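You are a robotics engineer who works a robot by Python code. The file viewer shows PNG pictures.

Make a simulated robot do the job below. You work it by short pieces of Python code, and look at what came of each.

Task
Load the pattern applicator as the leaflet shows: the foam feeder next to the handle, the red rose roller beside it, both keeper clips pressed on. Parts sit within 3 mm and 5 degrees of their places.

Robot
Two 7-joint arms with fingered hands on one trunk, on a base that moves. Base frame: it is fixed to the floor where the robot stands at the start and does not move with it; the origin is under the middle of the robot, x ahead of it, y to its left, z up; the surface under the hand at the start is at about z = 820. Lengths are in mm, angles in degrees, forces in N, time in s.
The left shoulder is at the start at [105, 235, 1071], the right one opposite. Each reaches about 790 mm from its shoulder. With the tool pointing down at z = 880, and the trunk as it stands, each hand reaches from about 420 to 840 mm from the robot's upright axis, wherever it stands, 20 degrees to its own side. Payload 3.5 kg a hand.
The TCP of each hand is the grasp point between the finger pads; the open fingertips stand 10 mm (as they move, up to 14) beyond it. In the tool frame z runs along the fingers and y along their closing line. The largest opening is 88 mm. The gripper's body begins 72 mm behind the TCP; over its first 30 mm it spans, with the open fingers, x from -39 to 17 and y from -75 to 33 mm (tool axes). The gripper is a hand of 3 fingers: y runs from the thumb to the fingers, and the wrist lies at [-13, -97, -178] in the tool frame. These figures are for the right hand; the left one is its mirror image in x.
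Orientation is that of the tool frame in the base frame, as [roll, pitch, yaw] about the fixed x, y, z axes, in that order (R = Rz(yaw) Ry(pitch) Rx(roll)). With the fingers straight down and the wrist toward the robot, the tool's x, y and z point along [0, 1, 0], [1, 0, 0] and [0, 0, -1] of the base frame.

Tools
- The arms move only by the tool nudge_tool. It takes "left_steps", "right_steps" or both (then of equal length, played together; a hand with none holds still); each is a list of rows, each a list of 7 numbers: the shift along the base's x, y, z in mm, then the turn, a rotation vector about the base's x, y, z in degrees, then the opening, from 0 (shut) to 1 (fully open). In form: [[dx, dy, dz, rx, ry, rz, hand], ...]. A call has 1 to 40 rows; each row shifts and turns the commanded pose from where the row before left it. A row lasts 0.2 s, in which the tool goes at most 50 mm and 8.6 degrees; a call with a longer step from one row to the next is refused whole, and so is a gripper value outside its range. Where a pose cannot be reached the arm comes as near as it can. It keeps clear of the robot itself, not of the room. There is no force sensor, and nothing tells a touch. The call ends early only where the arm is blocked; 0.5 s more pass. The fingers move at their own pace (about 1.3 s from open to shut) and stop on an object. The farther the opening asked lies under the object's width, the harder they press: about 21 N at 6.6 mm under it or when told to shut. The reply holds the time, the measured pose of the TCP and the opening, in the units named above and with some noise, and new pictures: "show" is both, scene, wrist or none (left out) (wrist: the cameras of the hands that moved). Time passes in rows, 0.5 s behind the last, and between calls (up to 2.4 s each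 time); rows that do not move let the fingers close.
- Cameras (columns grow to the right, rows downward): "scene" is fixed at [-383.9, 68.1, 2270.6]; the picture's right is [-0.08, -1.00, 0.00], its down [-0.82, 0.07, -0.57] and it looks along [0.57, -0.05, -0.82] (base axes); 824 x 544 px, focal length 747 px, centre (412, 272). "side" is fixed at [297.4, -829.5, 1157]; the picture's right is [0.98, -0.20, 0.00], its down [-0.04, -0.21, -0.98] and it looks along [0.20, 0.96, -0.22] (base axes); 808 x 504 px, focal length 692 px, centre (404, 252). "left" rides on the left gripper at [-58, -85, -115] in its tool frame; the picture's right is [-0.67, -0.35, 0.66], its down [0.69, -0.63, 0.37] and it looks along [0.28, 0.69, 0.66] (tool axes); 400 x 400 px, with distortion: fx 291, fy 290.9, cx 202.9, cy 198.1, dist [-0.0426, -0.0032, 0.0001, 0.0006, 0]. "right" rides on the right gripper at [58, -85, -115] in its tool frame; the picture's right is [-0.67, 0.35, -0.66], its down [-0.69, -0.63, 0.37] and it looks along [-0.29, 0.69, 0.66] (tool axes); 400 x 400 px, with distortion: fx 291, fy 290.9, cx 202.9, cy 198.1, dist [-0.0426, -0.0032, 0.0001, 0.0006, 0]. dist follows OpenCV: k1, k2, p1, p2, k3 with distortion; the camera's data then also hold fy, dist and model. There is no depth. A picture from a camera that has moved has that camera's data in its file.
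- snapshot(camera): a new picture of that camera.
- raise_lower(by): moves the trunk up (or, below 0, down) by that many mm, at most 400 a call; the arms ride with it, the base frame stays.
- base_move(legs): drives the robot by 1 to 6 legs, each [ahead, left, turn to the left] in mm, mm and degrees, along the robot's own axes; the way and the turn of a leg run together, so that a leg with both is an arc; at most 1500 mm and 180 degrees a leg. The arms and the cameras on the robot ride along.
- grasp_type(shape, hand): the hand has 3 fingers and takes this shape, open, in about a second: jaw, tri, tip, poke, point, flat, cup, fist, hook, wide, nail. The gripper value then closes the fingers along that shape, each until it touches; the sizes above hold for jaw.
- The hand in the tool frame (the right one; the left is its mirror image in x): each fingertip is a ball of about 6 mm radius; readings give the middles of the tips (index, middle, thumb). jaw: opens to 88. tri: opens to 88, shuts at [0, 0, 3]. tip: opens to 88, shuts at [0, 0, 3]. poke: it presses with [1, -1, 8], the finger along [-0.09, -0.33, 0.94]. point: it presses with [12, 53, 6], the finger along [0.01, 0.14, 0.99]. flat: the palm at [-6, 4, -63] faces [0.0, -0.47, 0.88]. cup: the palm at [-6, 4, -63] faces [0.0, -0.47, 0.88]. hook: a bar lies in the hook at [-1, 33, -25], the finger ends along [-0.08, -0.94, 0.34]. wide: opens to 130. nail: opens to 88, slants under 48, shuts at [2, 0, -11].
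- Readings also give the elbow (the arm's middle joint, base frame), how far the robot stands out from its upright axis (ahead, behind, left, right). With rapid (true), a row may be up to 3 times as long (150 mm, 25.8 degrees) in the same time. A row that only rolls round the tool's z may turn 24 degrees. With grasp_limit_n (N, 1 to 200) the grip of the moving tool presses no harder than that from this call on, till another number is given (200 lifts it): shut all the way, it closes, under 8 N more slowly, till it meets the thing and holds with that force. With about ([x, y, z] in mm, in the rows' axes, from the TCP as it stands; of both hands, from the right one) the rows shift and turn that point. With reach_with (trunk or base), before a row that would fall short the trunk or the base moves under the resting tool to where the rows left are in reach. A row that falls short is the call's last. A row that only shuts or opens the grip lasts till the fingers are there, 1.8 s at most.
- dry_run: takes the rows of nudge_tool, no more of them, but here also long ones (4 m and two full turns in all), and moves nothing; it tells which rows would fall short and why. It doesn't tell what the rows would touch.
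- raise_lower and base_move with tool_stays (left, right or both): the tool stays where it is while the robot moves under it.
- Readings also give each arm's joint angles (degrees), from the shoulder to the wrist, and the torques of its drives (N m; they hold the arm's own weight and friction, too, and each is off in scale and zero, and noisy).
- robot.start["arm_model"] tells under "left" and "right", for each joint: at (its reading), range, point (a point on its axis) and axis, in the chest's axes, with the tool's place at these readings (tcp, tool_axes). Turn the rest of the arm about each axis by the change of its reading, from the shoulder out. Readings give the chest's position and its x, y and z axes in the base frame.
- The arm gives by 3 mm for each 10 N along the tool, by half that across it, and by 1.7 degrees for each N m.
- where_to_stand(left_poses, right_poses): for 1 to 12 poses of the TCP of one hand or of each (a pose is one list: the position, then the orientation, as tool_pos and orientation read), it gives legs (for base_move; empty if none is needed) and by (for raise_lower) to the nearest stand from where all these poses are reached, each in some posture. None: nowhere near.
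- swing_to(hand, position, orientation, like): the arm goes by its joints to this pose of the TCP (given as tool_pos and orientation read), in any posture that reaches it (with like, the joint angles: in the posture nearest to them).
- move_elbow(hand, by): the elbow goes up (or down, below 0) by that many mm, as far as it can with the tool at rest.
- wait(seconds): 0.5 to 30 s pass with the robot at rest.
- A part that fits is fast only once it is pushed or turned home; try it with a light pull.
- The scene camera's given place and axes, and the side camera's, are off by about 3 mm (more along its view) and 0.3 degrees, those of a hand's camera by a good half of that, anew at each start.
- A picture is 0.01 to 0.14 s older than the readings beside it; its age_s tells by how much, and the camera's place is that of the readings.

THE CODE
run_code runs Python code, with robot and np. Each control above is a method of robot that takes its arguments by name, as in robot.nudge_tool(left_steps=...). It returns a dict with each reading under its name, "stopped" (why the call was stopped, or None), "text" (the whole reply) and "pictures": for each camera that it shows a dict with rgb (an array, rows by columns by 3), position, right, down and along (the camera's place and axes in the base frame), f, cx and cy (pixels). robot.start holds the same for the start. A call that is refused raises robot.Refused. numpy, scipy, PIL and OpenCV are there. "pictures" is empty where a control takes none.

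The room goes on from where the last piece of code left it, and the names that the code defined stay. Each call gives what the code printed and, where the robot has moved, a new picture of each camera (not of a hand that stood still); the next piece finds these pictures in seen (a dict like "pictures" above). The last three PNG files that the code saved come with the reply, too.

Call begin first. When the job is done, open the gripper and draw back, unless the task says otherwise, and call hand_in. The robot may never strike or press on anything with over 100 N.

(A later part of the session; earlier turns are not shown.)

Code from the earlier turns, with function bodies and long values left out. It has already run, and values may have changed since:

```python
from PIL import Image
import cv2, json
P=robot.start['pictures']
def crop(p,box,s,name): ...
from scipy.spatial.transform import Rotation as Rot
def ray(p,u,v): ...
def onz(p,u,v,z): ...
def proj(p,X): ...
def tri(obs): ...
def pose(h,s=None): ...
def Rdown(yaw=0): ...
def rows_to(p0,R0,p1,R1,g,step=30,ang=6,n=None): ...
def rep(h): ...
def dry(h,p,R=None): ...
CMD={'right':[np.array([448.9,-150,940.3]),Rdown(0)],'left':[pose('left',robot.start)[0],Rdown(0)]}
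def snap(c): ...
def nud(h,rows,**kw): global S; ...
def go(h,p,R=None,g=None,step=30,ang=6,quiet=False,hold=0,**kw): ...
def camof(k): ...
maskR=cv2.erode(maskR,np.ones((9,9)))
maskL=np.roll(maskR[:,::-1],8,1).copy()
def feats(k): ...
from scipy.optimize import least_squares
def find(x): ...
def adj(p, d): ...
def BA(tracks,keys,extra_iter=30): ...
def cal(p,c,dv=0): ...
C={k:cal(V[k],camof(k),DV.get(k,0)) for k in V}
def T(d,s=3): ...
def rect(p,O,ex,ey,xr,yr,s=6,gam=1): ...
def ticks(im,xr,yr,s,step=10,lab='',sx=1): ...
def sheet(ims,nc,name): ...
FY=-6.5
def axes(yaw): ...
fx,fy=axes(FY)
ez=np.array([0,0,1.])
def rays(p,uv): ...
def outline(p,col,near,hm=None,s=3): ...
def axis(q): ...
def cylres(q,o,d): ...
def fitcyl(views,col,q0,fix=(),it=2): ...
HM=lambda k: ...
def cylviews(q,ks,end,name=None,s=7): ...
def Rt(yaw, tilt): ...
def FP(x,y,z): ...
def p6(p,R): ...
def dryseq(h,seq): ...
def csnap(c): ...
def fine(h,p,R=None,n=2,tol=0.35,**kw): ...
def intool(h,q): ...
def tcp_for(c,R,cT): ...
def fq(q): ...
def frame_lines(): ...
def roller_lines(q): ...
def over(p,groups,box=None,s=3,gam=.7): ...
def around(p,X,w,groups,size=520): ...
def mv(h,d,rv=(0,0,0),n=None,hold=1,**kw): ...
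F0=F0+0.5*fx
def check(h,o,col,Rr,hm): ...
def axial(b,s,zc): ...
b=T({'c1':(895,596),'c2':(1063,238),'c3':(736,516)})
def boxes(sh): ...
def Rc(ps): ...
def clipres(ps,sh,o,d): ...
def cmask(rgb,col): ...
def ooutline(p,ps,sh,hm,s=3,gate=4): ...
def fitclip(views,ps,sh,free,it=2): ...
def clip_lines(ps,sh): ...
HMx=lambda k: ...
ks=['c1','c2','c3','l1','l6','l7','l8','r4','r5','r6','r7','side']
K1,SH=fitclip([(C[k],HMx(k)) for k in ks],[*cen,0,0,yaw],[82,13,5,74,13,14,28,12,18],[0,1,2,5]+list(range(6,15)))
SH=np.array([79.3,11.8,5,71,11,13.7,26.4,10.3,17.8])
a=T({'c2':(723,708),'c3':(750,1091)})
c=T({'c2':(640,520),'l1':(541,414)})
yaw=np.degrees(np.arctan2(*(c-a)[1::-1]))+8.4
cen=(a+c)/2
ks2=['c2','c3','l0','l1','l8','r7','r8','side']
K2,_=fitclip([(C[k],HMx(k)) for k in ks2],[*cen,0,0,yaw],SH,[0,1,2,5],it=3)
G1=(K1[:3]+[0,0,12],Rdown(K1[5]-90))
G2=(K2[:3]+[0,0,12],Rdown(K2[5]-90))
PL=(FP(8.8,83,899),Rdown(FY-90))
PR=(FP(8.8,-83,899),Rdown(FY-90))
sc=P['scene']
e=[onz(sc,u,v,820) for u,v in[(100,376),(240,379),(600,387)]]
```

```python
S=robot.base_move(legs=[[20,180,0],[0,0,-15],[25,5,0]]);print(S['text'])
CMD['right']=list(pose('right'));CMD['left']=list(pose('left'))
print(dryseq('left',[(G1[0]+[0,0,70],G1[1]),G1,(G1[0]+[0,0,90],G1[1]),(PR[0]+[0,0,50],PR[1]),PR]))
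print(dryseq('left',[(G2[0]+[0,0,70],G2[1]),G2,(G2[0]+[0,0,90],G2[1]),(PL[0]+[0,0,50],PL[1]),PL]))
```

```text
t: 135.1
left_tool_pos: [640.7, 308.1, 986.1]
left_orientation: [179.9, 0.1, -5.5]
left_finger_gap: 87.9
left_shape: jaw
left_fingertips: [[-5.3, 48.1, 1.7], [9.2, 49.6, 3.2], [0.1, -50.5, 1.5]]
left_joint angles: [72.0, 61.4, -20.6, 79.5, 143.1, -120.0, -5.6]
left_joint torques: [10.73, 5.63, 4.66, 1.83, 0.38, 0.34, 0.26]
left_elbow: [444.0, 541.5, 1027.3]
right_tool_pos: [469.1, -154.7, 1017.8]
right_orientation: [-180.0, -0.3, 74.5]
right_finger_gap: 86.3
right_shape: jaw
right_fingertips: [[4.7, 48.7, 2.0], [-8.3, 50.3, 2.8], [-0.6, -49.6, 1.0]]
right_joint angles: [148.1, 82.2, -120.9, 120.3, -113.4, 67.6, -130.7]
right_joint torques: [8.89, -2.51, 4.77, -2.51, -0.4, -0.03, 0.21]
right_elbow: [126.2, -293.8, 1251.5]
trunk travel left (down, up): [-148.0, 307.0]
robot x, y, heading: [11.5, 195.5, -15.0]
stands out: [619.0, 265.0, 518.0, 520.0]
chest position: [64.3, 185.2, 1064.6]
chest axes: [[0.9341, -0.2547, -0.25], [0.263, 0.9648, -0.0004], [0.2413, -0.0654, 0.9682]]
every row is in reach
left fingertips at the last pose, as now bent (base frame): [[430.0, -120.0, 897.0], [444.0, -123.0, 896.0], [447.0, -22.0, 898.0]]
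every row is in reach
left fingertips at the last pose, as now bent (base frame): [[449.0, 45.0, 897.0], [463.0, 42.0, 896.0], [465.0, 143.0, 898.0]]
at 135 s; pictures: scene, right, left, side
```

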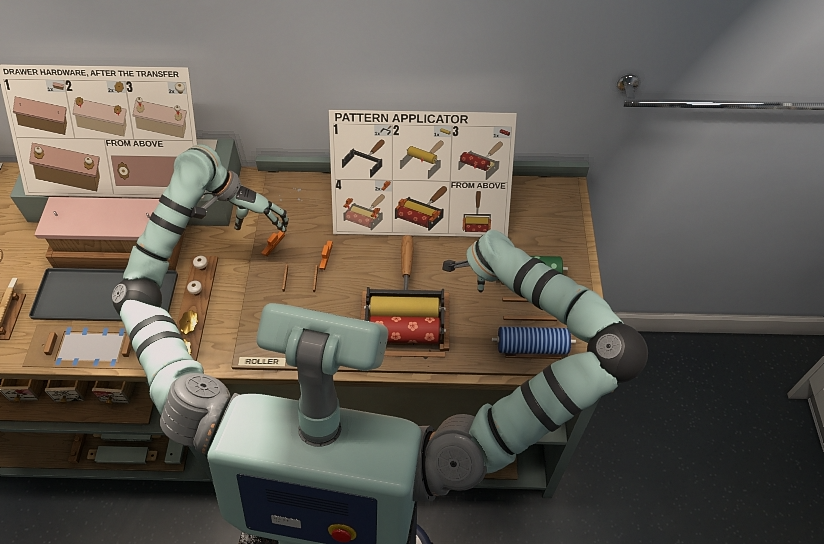

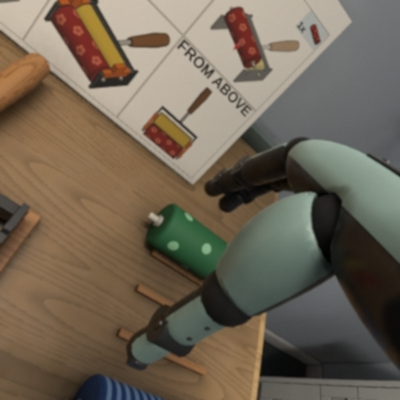

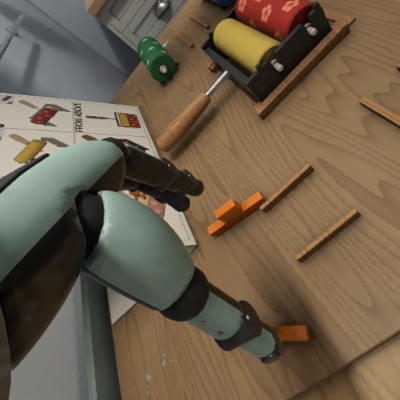

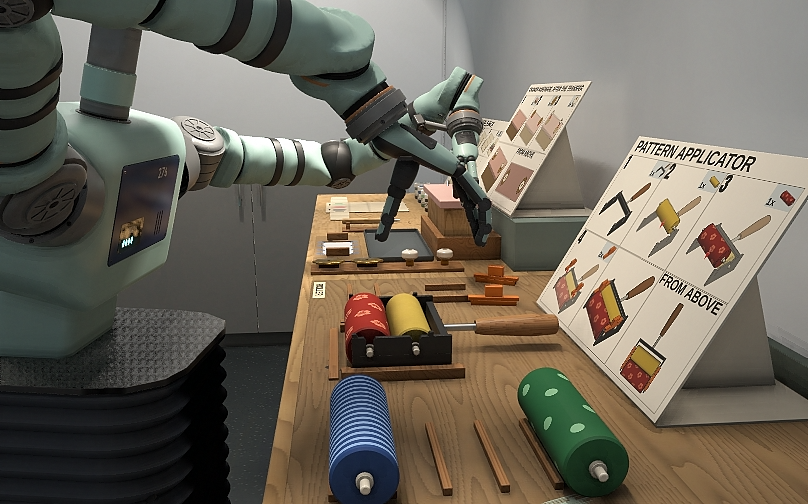

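```python
S=robot.move_elbow(hand='left',by=50);print(S['left_elbow'])
kT=np.array([1.5,-0.5,11.5])  # clip origin in the tool frame
Rg=Rdown(K1[5]-90);pg=K1[:3]-Rg.apply(kT);print(pg)
go('left',pg+[0,0,70],Rg,g=0.42,step=22,hold=2);print(S['left_elbow'],S['left_joint angles'])
go('left',pg+[0,0,30],Rg,step=10,hold=3);print(S['left_elbow'],S['left_fingertips'])
C['c4']=csnap('left')
Image.fromarray(over(C['c4'],[(clip_lines(K1,SH),(0,255,255))])).save('a.png')
```

```text
[431.6, 565.3, 1080.7]
[654.45 179.24 857.93]
left t 138.1 pos [652.9, 181.3, 928.4] ori [179.9, 0.0, -15.6] gap 36.4 stopped None
[478.2, 458.3, 1046.1] [86.1, 49.6, -47.6, 66.8, 138.8, -100.3, -25.3]
left t 139.6 pos [653.6, 178.6, 887.9] ori [179.9, -0.1, -15.6] gap 36.5 stopped None
[471.7, 459.4, 1025.0] [[-5.2, 23.5, 2.8], [9.0, 23.1, 2.8], [-0.4, -24.9, 2.3]]
at 140 s; pictures: scene, left, side, a.png
```

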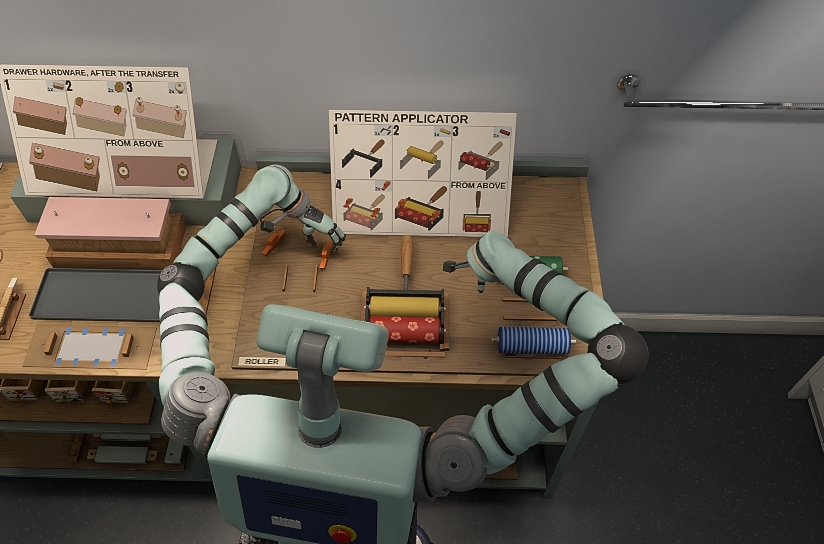

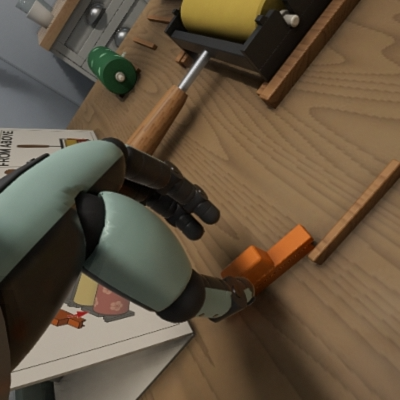

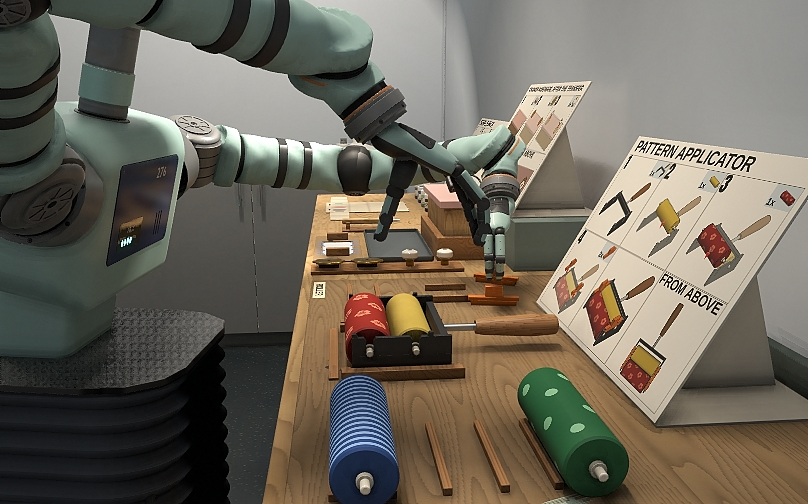

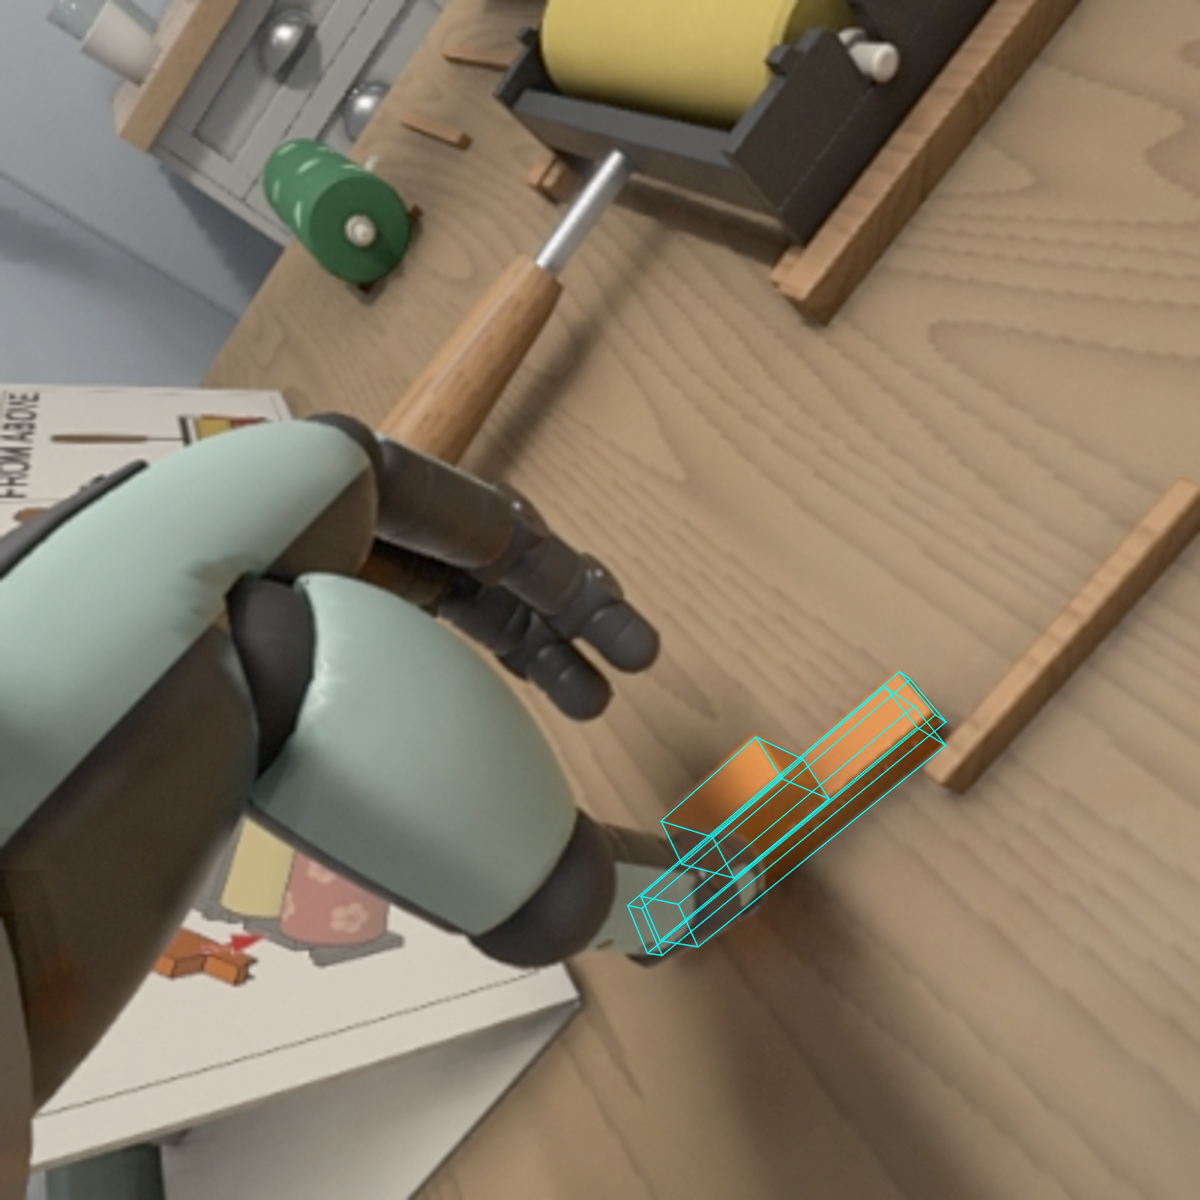

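```python
go('left',pg+[0.4,0.3,0],Rg,step=6,hold=3)
nud('left',[[0,0,0,0,0,0,0.2],[0,0,0,0,0,0,0.2]],grasp_limit_n=6);rep('left');print(S['left_fingertips'])
C['c5']=csnap('left')
nud('left',[[0,0,0,0,0,0,0.0],[0,0,0,0,0,0,0.0]],grasp_limit_n=6);rep('left');print(S['left_fingertips'])
nud('left',[[0,0,0,0,0,0,0.0],[0,0,0,0,0,0,0.0]],grasp_limit_n=21);rep('left');print(S['left_fingertips'])
C['c6']=csnap('left')
sheet([around(C[k],K1[:3],200,[(clip_lines(K1,SH),(0,255,255))],700) for k in['c5','c6']],2,'a.png')
crop(csnap('side'),(450,240,550,320),10,'b.png')
```

```text
left t 141.7 pos [653.9, 179.8, 858.5] ori [179.9, 0.0, -15.6] gap 36.5 stopped None
left t 143.4 pos [653.9, 179.7, 858.6] ori [179.9, 0.0, -15.6] gap 17.3 stopped None
[[-4.8, 14.2, 2.9], [9.3, 14.7, 3.0], [-0.4, -15.1, 1.9]]
left t 144.6 pos [653.8, 179.7, 858.5] ori [179.9, 0.0, -15.6] gap 8.3 stopped None
[[-4.5, 9.2, 3.2], [8.7, 10.1, 2.8], [-0.4, -10.8, 1.6]]
left t 145.3 pos [653.9, 179.7, 858.5] ori [179.9, 0.0, -15.6] gap 7.0 stopped None
[[-3.4, 9.5, 2.8], [8.7, 8.8, 3.1], [0.4, -9.9, 1.6]]
at 145 s; pictures: scene, left, side, a.png, b.png
```

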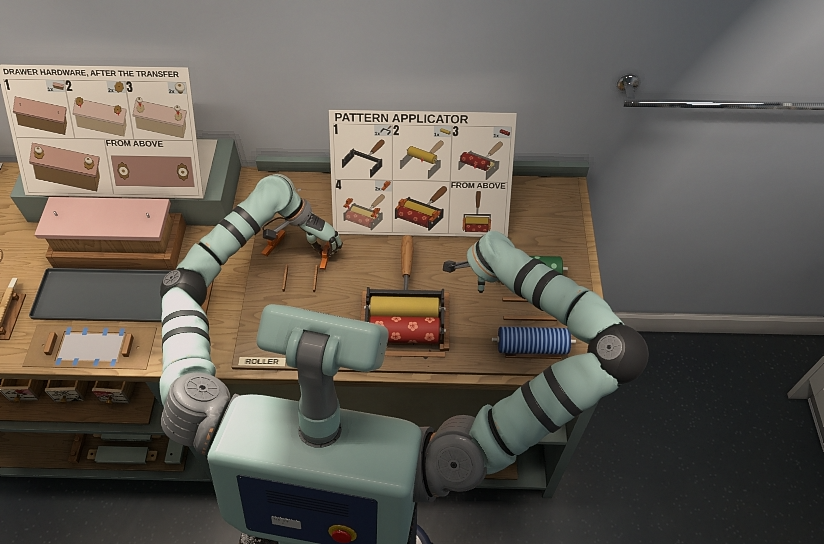

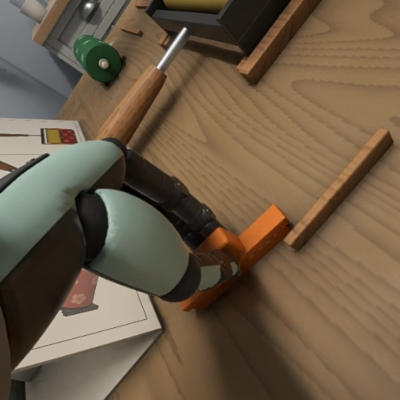

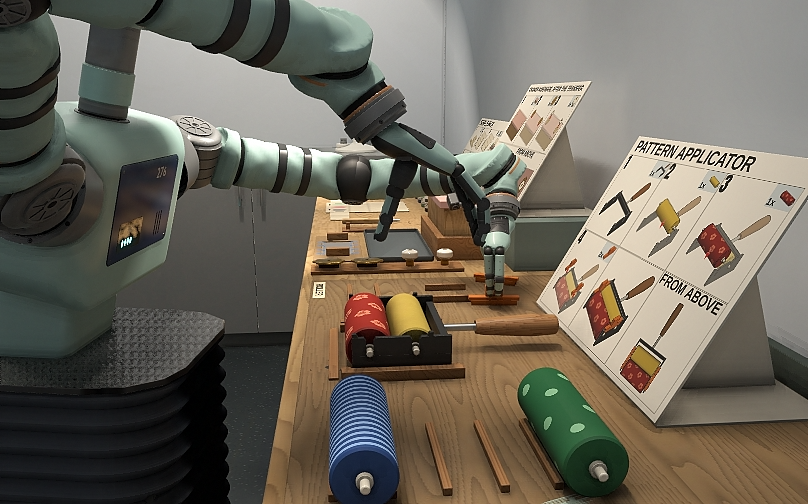

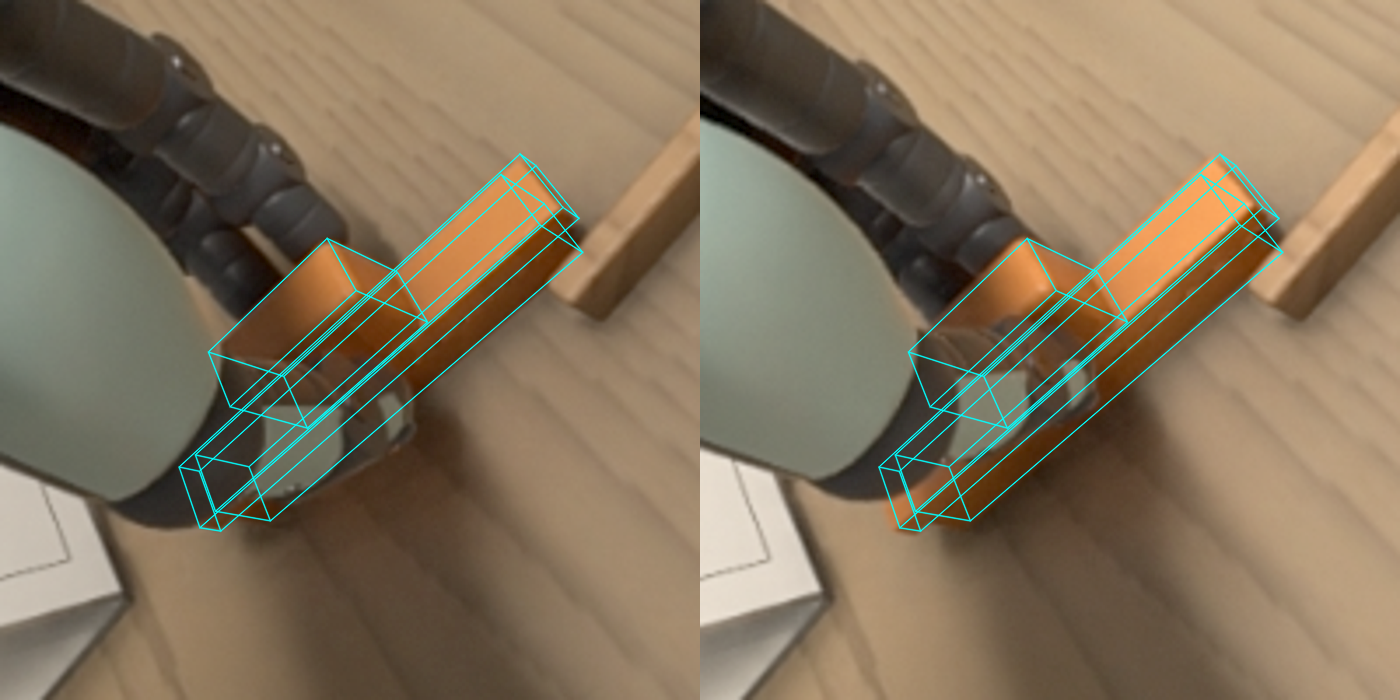

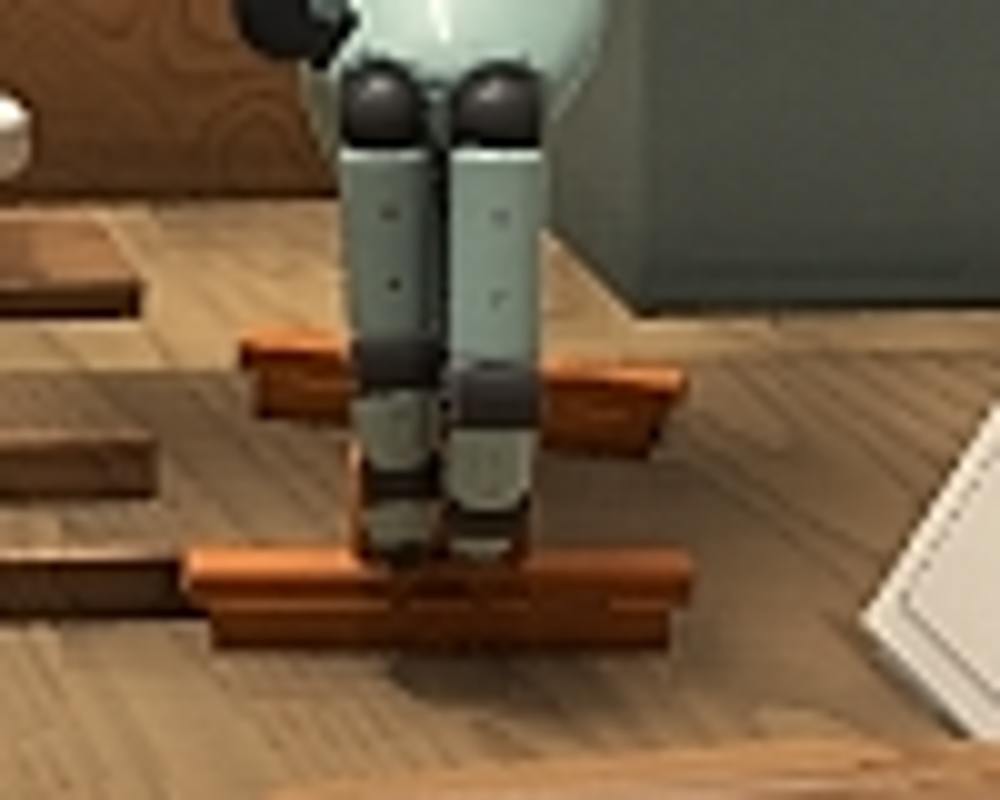

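```python
mv('left',[0,0,24],n=4,hold=0)
go('left',[640,179,960],step=15,hold=1)
C['c7']=csnap('left')
go('left',[560,179,975],Rdown(FY-90),step=20,hold=0)
S=robot.base_move(legs=[[-50,-30,0],[0,0,8.5],[-35,-85,0]],tool_stays='left');print(S['robot x, y, heading'],S['stopped']);rep('left');rep('right')
CMD['right']=list(pose('right'));CMD['left']=list(pose('left'))
print(S['left_elbow'],S['left_joint angles'])
OB=(FP(-55,-141,935),Rdown(FY))
print(dryseq('right',[OB]));print(dryseq('left',[(PR[0]+[0,0,60],PR[1]),PR]))
crop(csnap('side'),(380,160,500,280),8,'b.png');crop(csnap('left'),(150,150,330,330),5,'a.png')
```

```text
left t 146.5 pos [653.3, 181.3, 882.0] ori [179.9, -0.1, -15.6] gap 6.3 stopped None
left t 148.1 pos [638.9, 180.6, 959.7] ori [179.9, -0.1, -15.6] gap 6.3 stopped None
left t 149.6 pos [559.2, 179.1, 975.6] ori [179.9, 0.1, -6.5] gap 6.3 stopped None
[-88.4, 99.8, -6.4] None
left t 155.1 pos [559.0, 181.5, 974.7] ori [-179.9, 0.2, -6.4] gap 6.4 stopped None
right t 155.1 pos [412.8, -179.2, 1018.5] ori [-180.0, -0.3, 83.1] gap 86.3 stopped None
[338.8, 411.4, 1074.8] [92.5, 48.4, -47.6, 60.0, 142.9, -106.9, -22.4]
every row is in reach
right fingertips at the last pose, as now bent (base frame): [[423.0, -122.0, 933.0], [423.0, -136.0, 932.0], [324.0, -115.0, 934.0]]
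every row is in reach
left fingertips at the last pose, as now bent (base frame): [[437.0, -81.0, 895.0], [450.0, -83.0, 896.0], [444.0, -64.0, 897.0]]
at 155 s; pictures: scene, right, left, side, b.png, a.png
```

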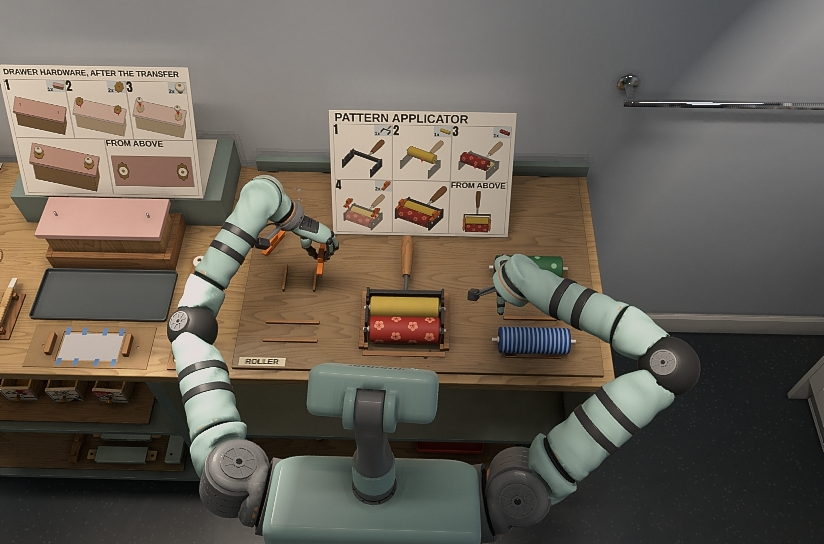

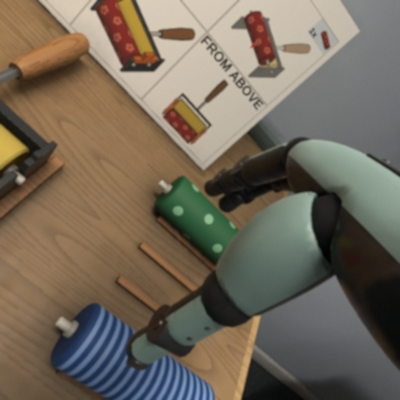

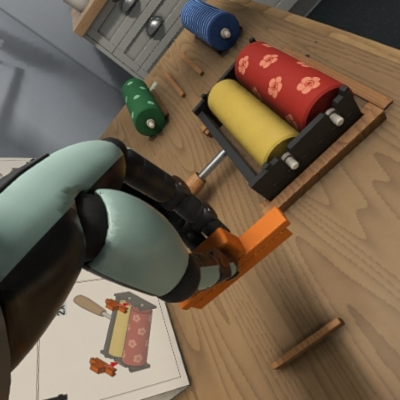

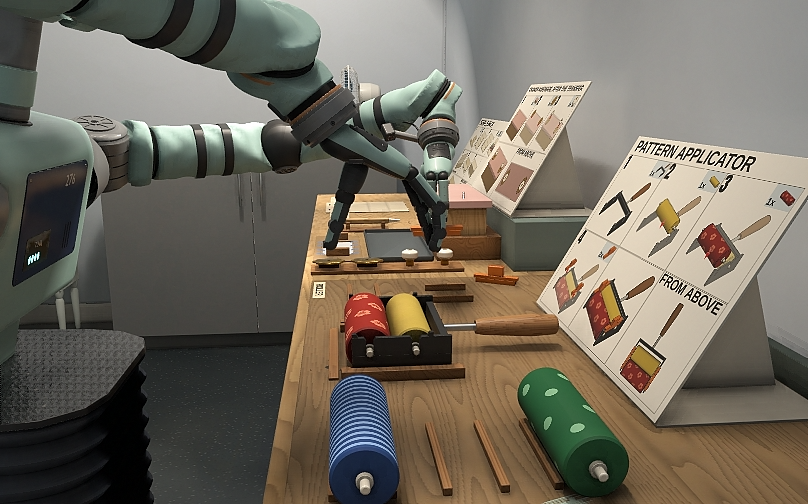

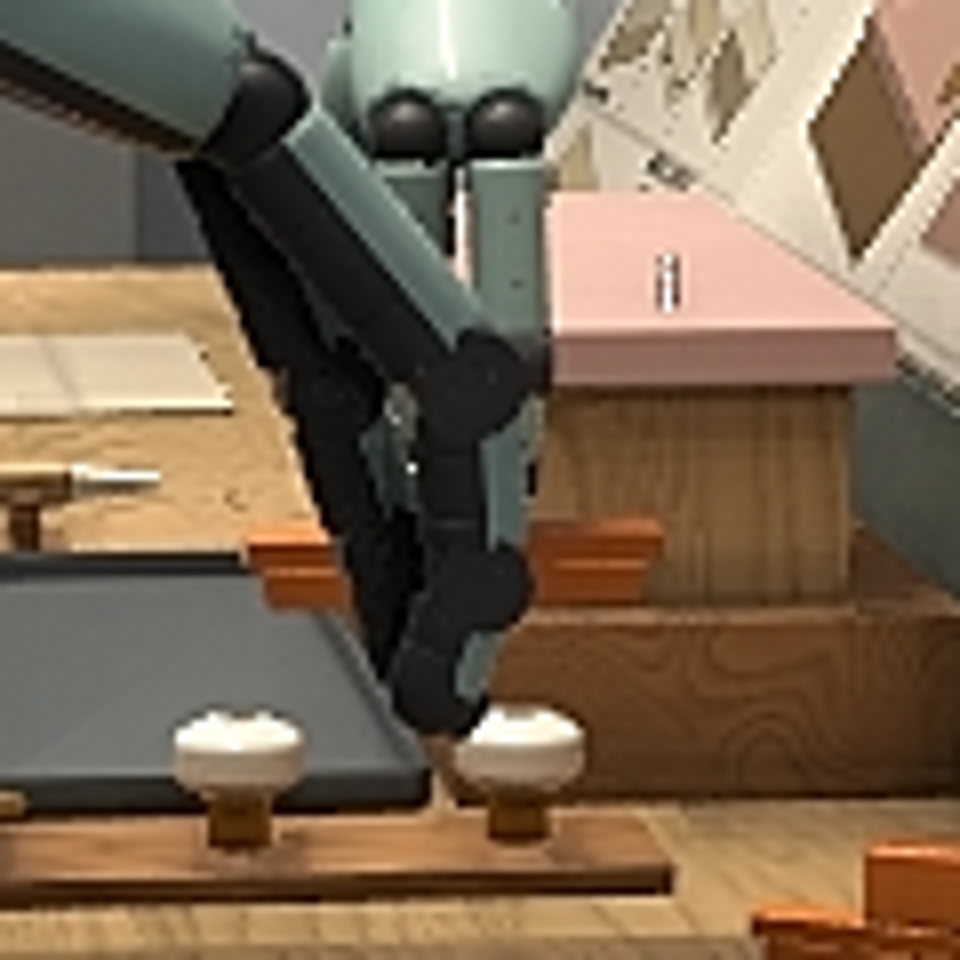

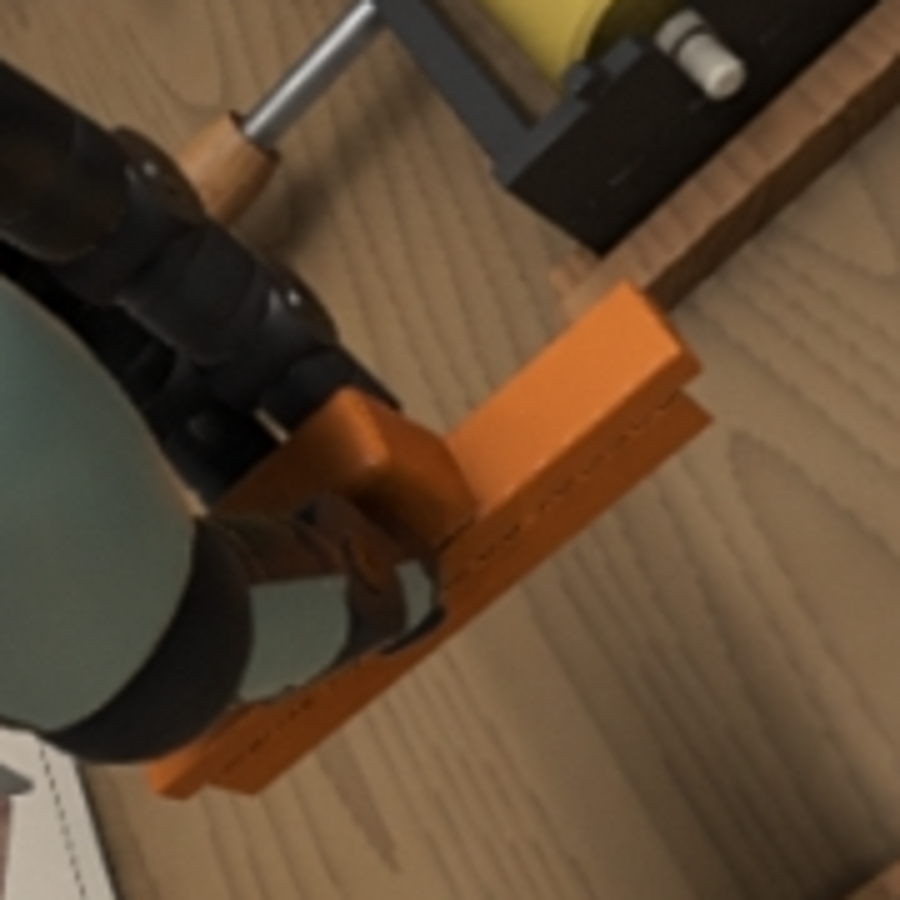

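```python
ROB=Rt(FY,12)
print(dryseq('right',[(FP(-45,-141,960),ROB)]))
go('right',FP(-45,-141,960),ROB,g=0.1,step=20,hold=1)
print(dryseq('left',[(FP(15,-83,1060),PR[1])]))
go('left',FP(60,60,1060),PR[1],step=25,hold=0)
go('left',FP(15,-83,1060),PR[1],step=20,hold=3);print(S['left_elbow'],S['left_joint angles'])
C['d1']=csnap('right');C['d2']=csnap('left');C['d3']=csnap('side')
p,R=pose('left');o=p+R.apply(kT)
sheet([around(C['d1'],o,130,[],750),around(C['d3'],o,110,[],750)],2,'a.png')
```

```text
every row is in reach
right fingertips at the last pose, as now bent (base frame): [[432.0, -123.0, 968.0], [432.0, -137.0, 967.0], [335.0, -117.0, 949.0]]
right t 157.3 pos [383.1, -122.8, 959.5] ori [168.2, 0.0, 83.4] gap 8.4 stopped None
every row is in reach
left fingertips at the last pose, as now bent (base frame): [[443.0, -82.0, 1056.0], [456.0, -83.0, 1057.0], [450.0, -65.0, 1058.0]]
left t 159.1 pos [509.5, 61.8, 1059.9] ori [179.9, -0.4, -6.4] gap 6.4 stopped None
left t 162.5 pos [449.9, -73.5, 1059.8] ori [180.0, -0.3, -6.4] gap 5.3 stopped None
[340.2, 262.9, 1135.7] [112.1, 23.5, -53.1, 59.7, 132.4, -94.8, 1.5]
at 163 s; pictures: scene, right, left, side, a.png
```

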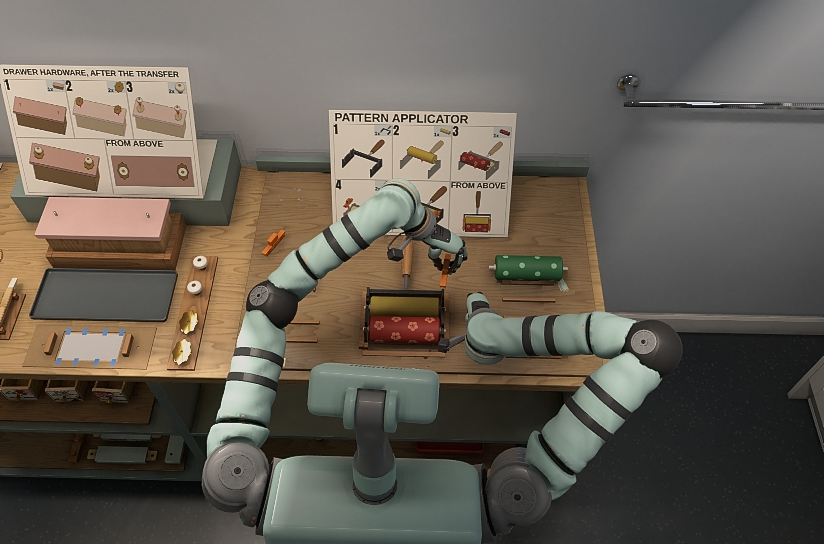

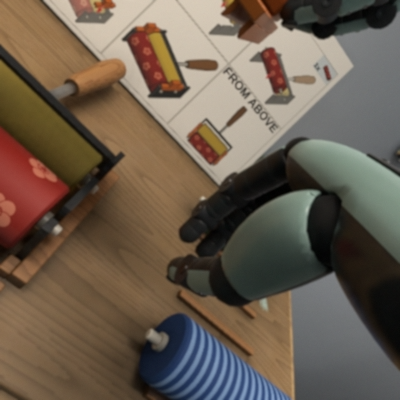

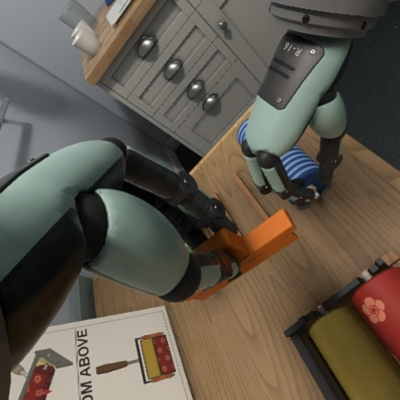

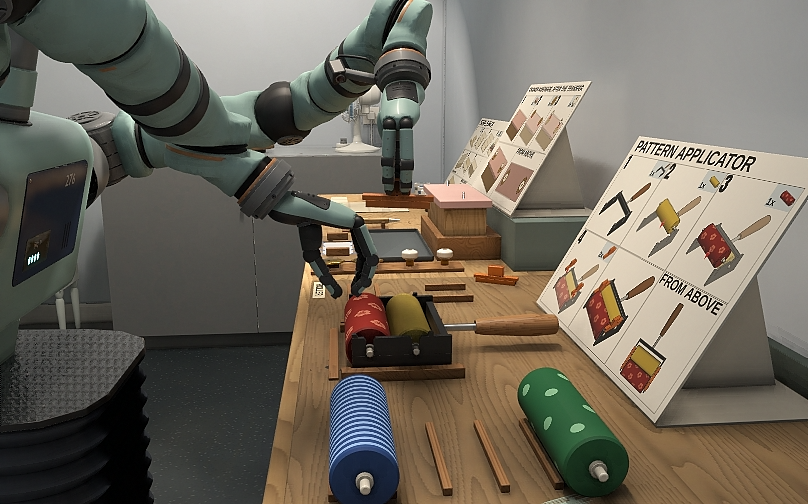

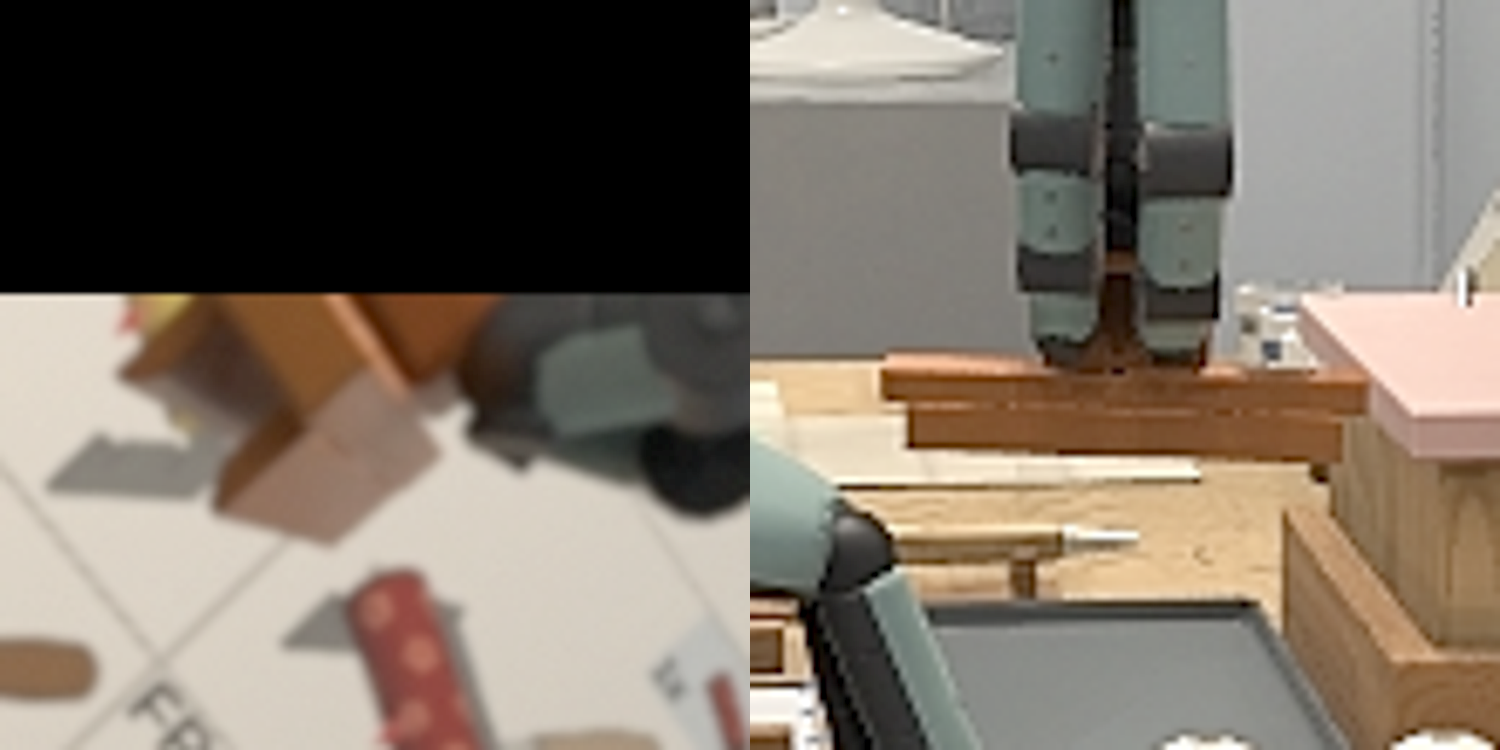

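```python
go('left',FP(25,-88,1035),PR[1],step=10,hold=3);print(S['left_fingertips'])
C['d1']=csnap('right');C['d2']=csnap('left');C['d3']=csnap('side')
p,R=pose('left');o=p+R.apply(kT)
sheet([around(C['d1'],o,110,[],750),around(C['d2'],o,150,[],750)],2,'a.png')
xr=(-105,-65);yr=(1000,1045)
Image.fromarray(ticks(rect(C['d1'],F0+(25-40)*fx,fy,ez,xr,yr,18,.8),xr,yr,18,5)).save('b.png')
```

```text
left t 164.0 pos [457.8, -78.6, 1036.0] ori [180.0, -0.3, -6.4] gap 4.8 stopped None
[[-8.4, 7.4, 2.6], [9.0, 9.2, 3.9], [1.2, -10.5, 1.5]]
at 164 s; pictures: scene, left, side, a.png, b.png
```

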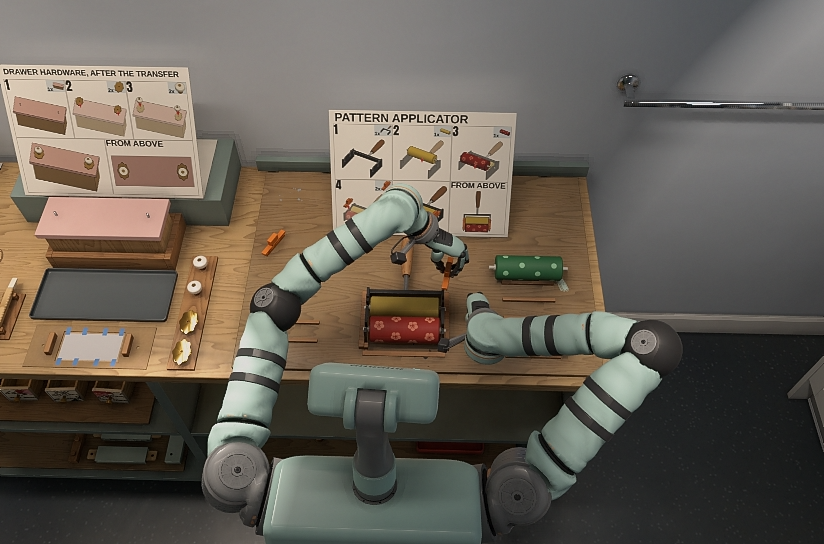

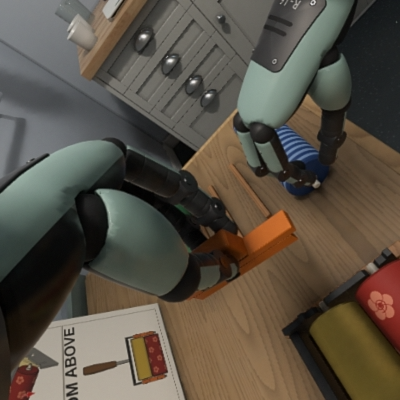

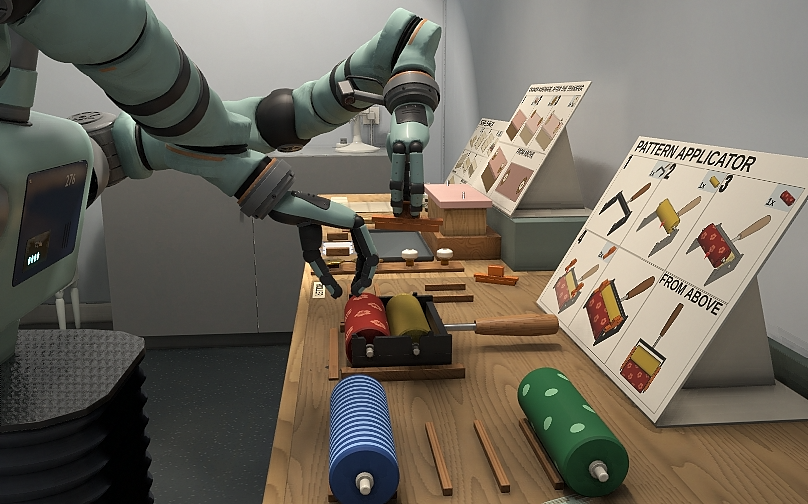

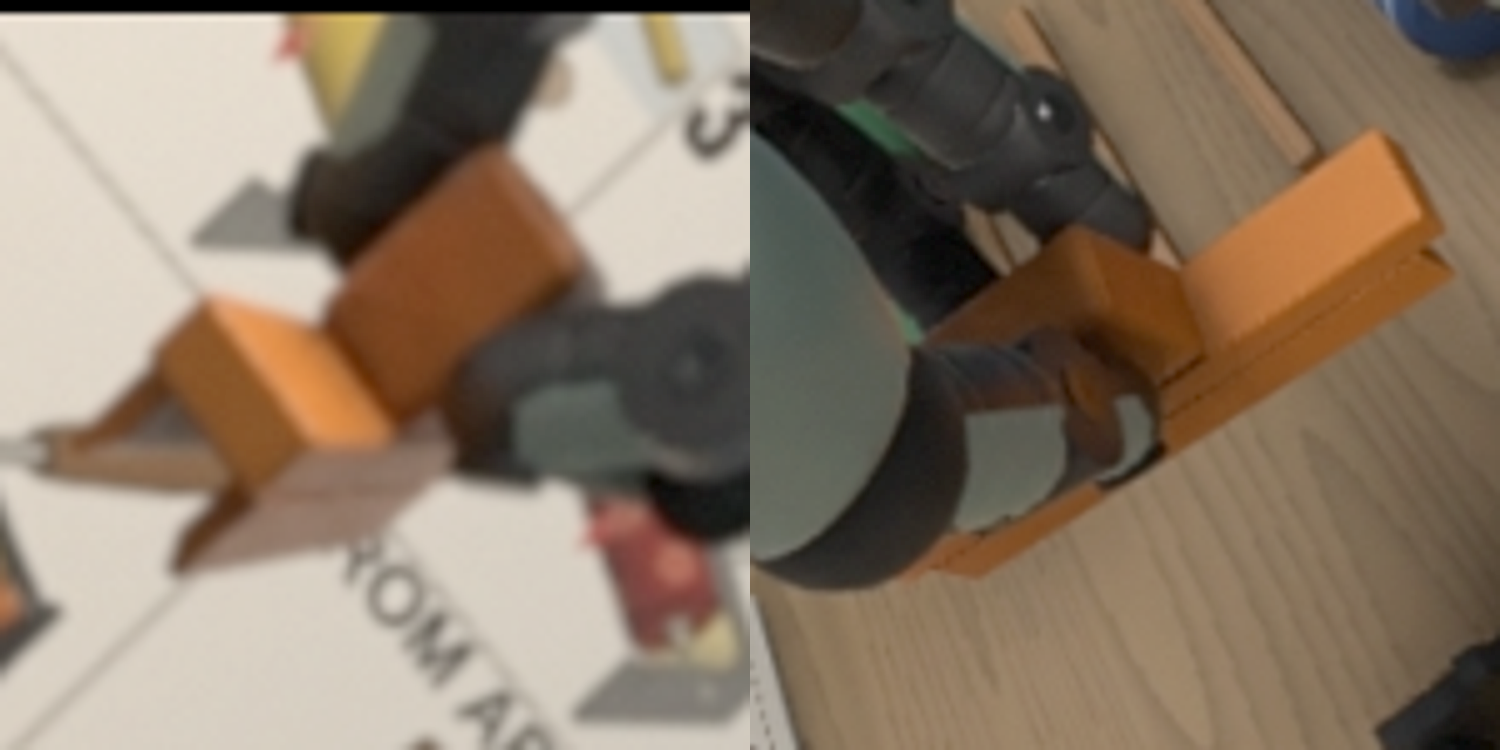

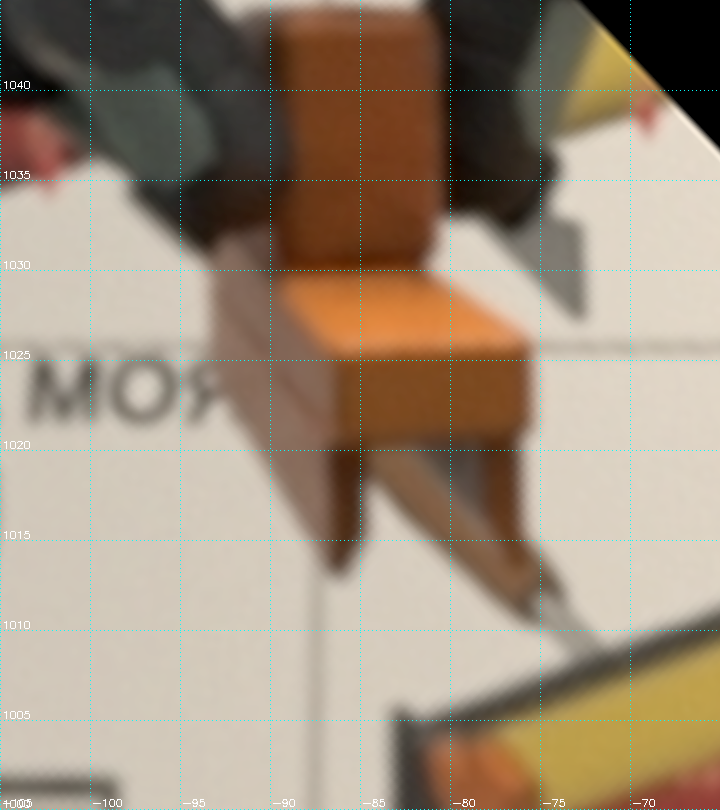

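```python
go('left',FP(25,-88,960),PR[1],step=20,hold=1,grasp_limit_n=9);print(S['left_fingertips'])
i1=csnap('left')
S=robot.wait(seconds=2);rep('left');print(S['left_fingertips'])
i2=csnap('left');r2=csnap('right');s2=csnap('side')
p,R=pose('left');o=p+R.apply(kT)
fingL=maskL.copy()*0+255
cv2.fillPoly(fingL,[np.array([[0,140],[130,135],[235,215],[232,228],[205,232],[190,250],[232,250],[243,268],[228,285],[190,305],[0,400]])],0)
ps,_=fitclip([(i2,fingL),(r2,None),(s2,None)],[*o,0,0,FY-5],SH,[0,1,2,3,4,5],it=3)
sheet([around(x,o,w,[(clip_lines(ps,SH),(0,255,255))],520) for x,w in[(i2,160),(r2,130),(s2,110)]]+[around(x,o,w,[],520) for x,w in[(i1,160),(r2,130),(s2,110)]],3,'a.png')
```

```text
left t 165.3 pos [457.7, -80.1, 960.1] ori [180.0, -0.3, -6.4] gap 6.5 stopped None
[[-6.4, 9.3, 4.4], [8.7, 9.4, 2.4], [-1.4, -10.7, 2.5]]
left t 167.3 pos [457.7, -80.3, 960.4] ori [180.0, -0.3, -6.4] gap 6.5 stopped None
[[-6.4, 9.3, 4.4], [8.7, 9.4, 2.4], [0.8, -9.5, 1.4]]
clip [461.07 -79.44 949.54   1.18  -0.1   -7.99] [79.3 11.8  5.  71.  11.  13.7 26.4 10.3 17.8] med 0.37 524
at 167 s; pictures: scene, left, side, a.png
```

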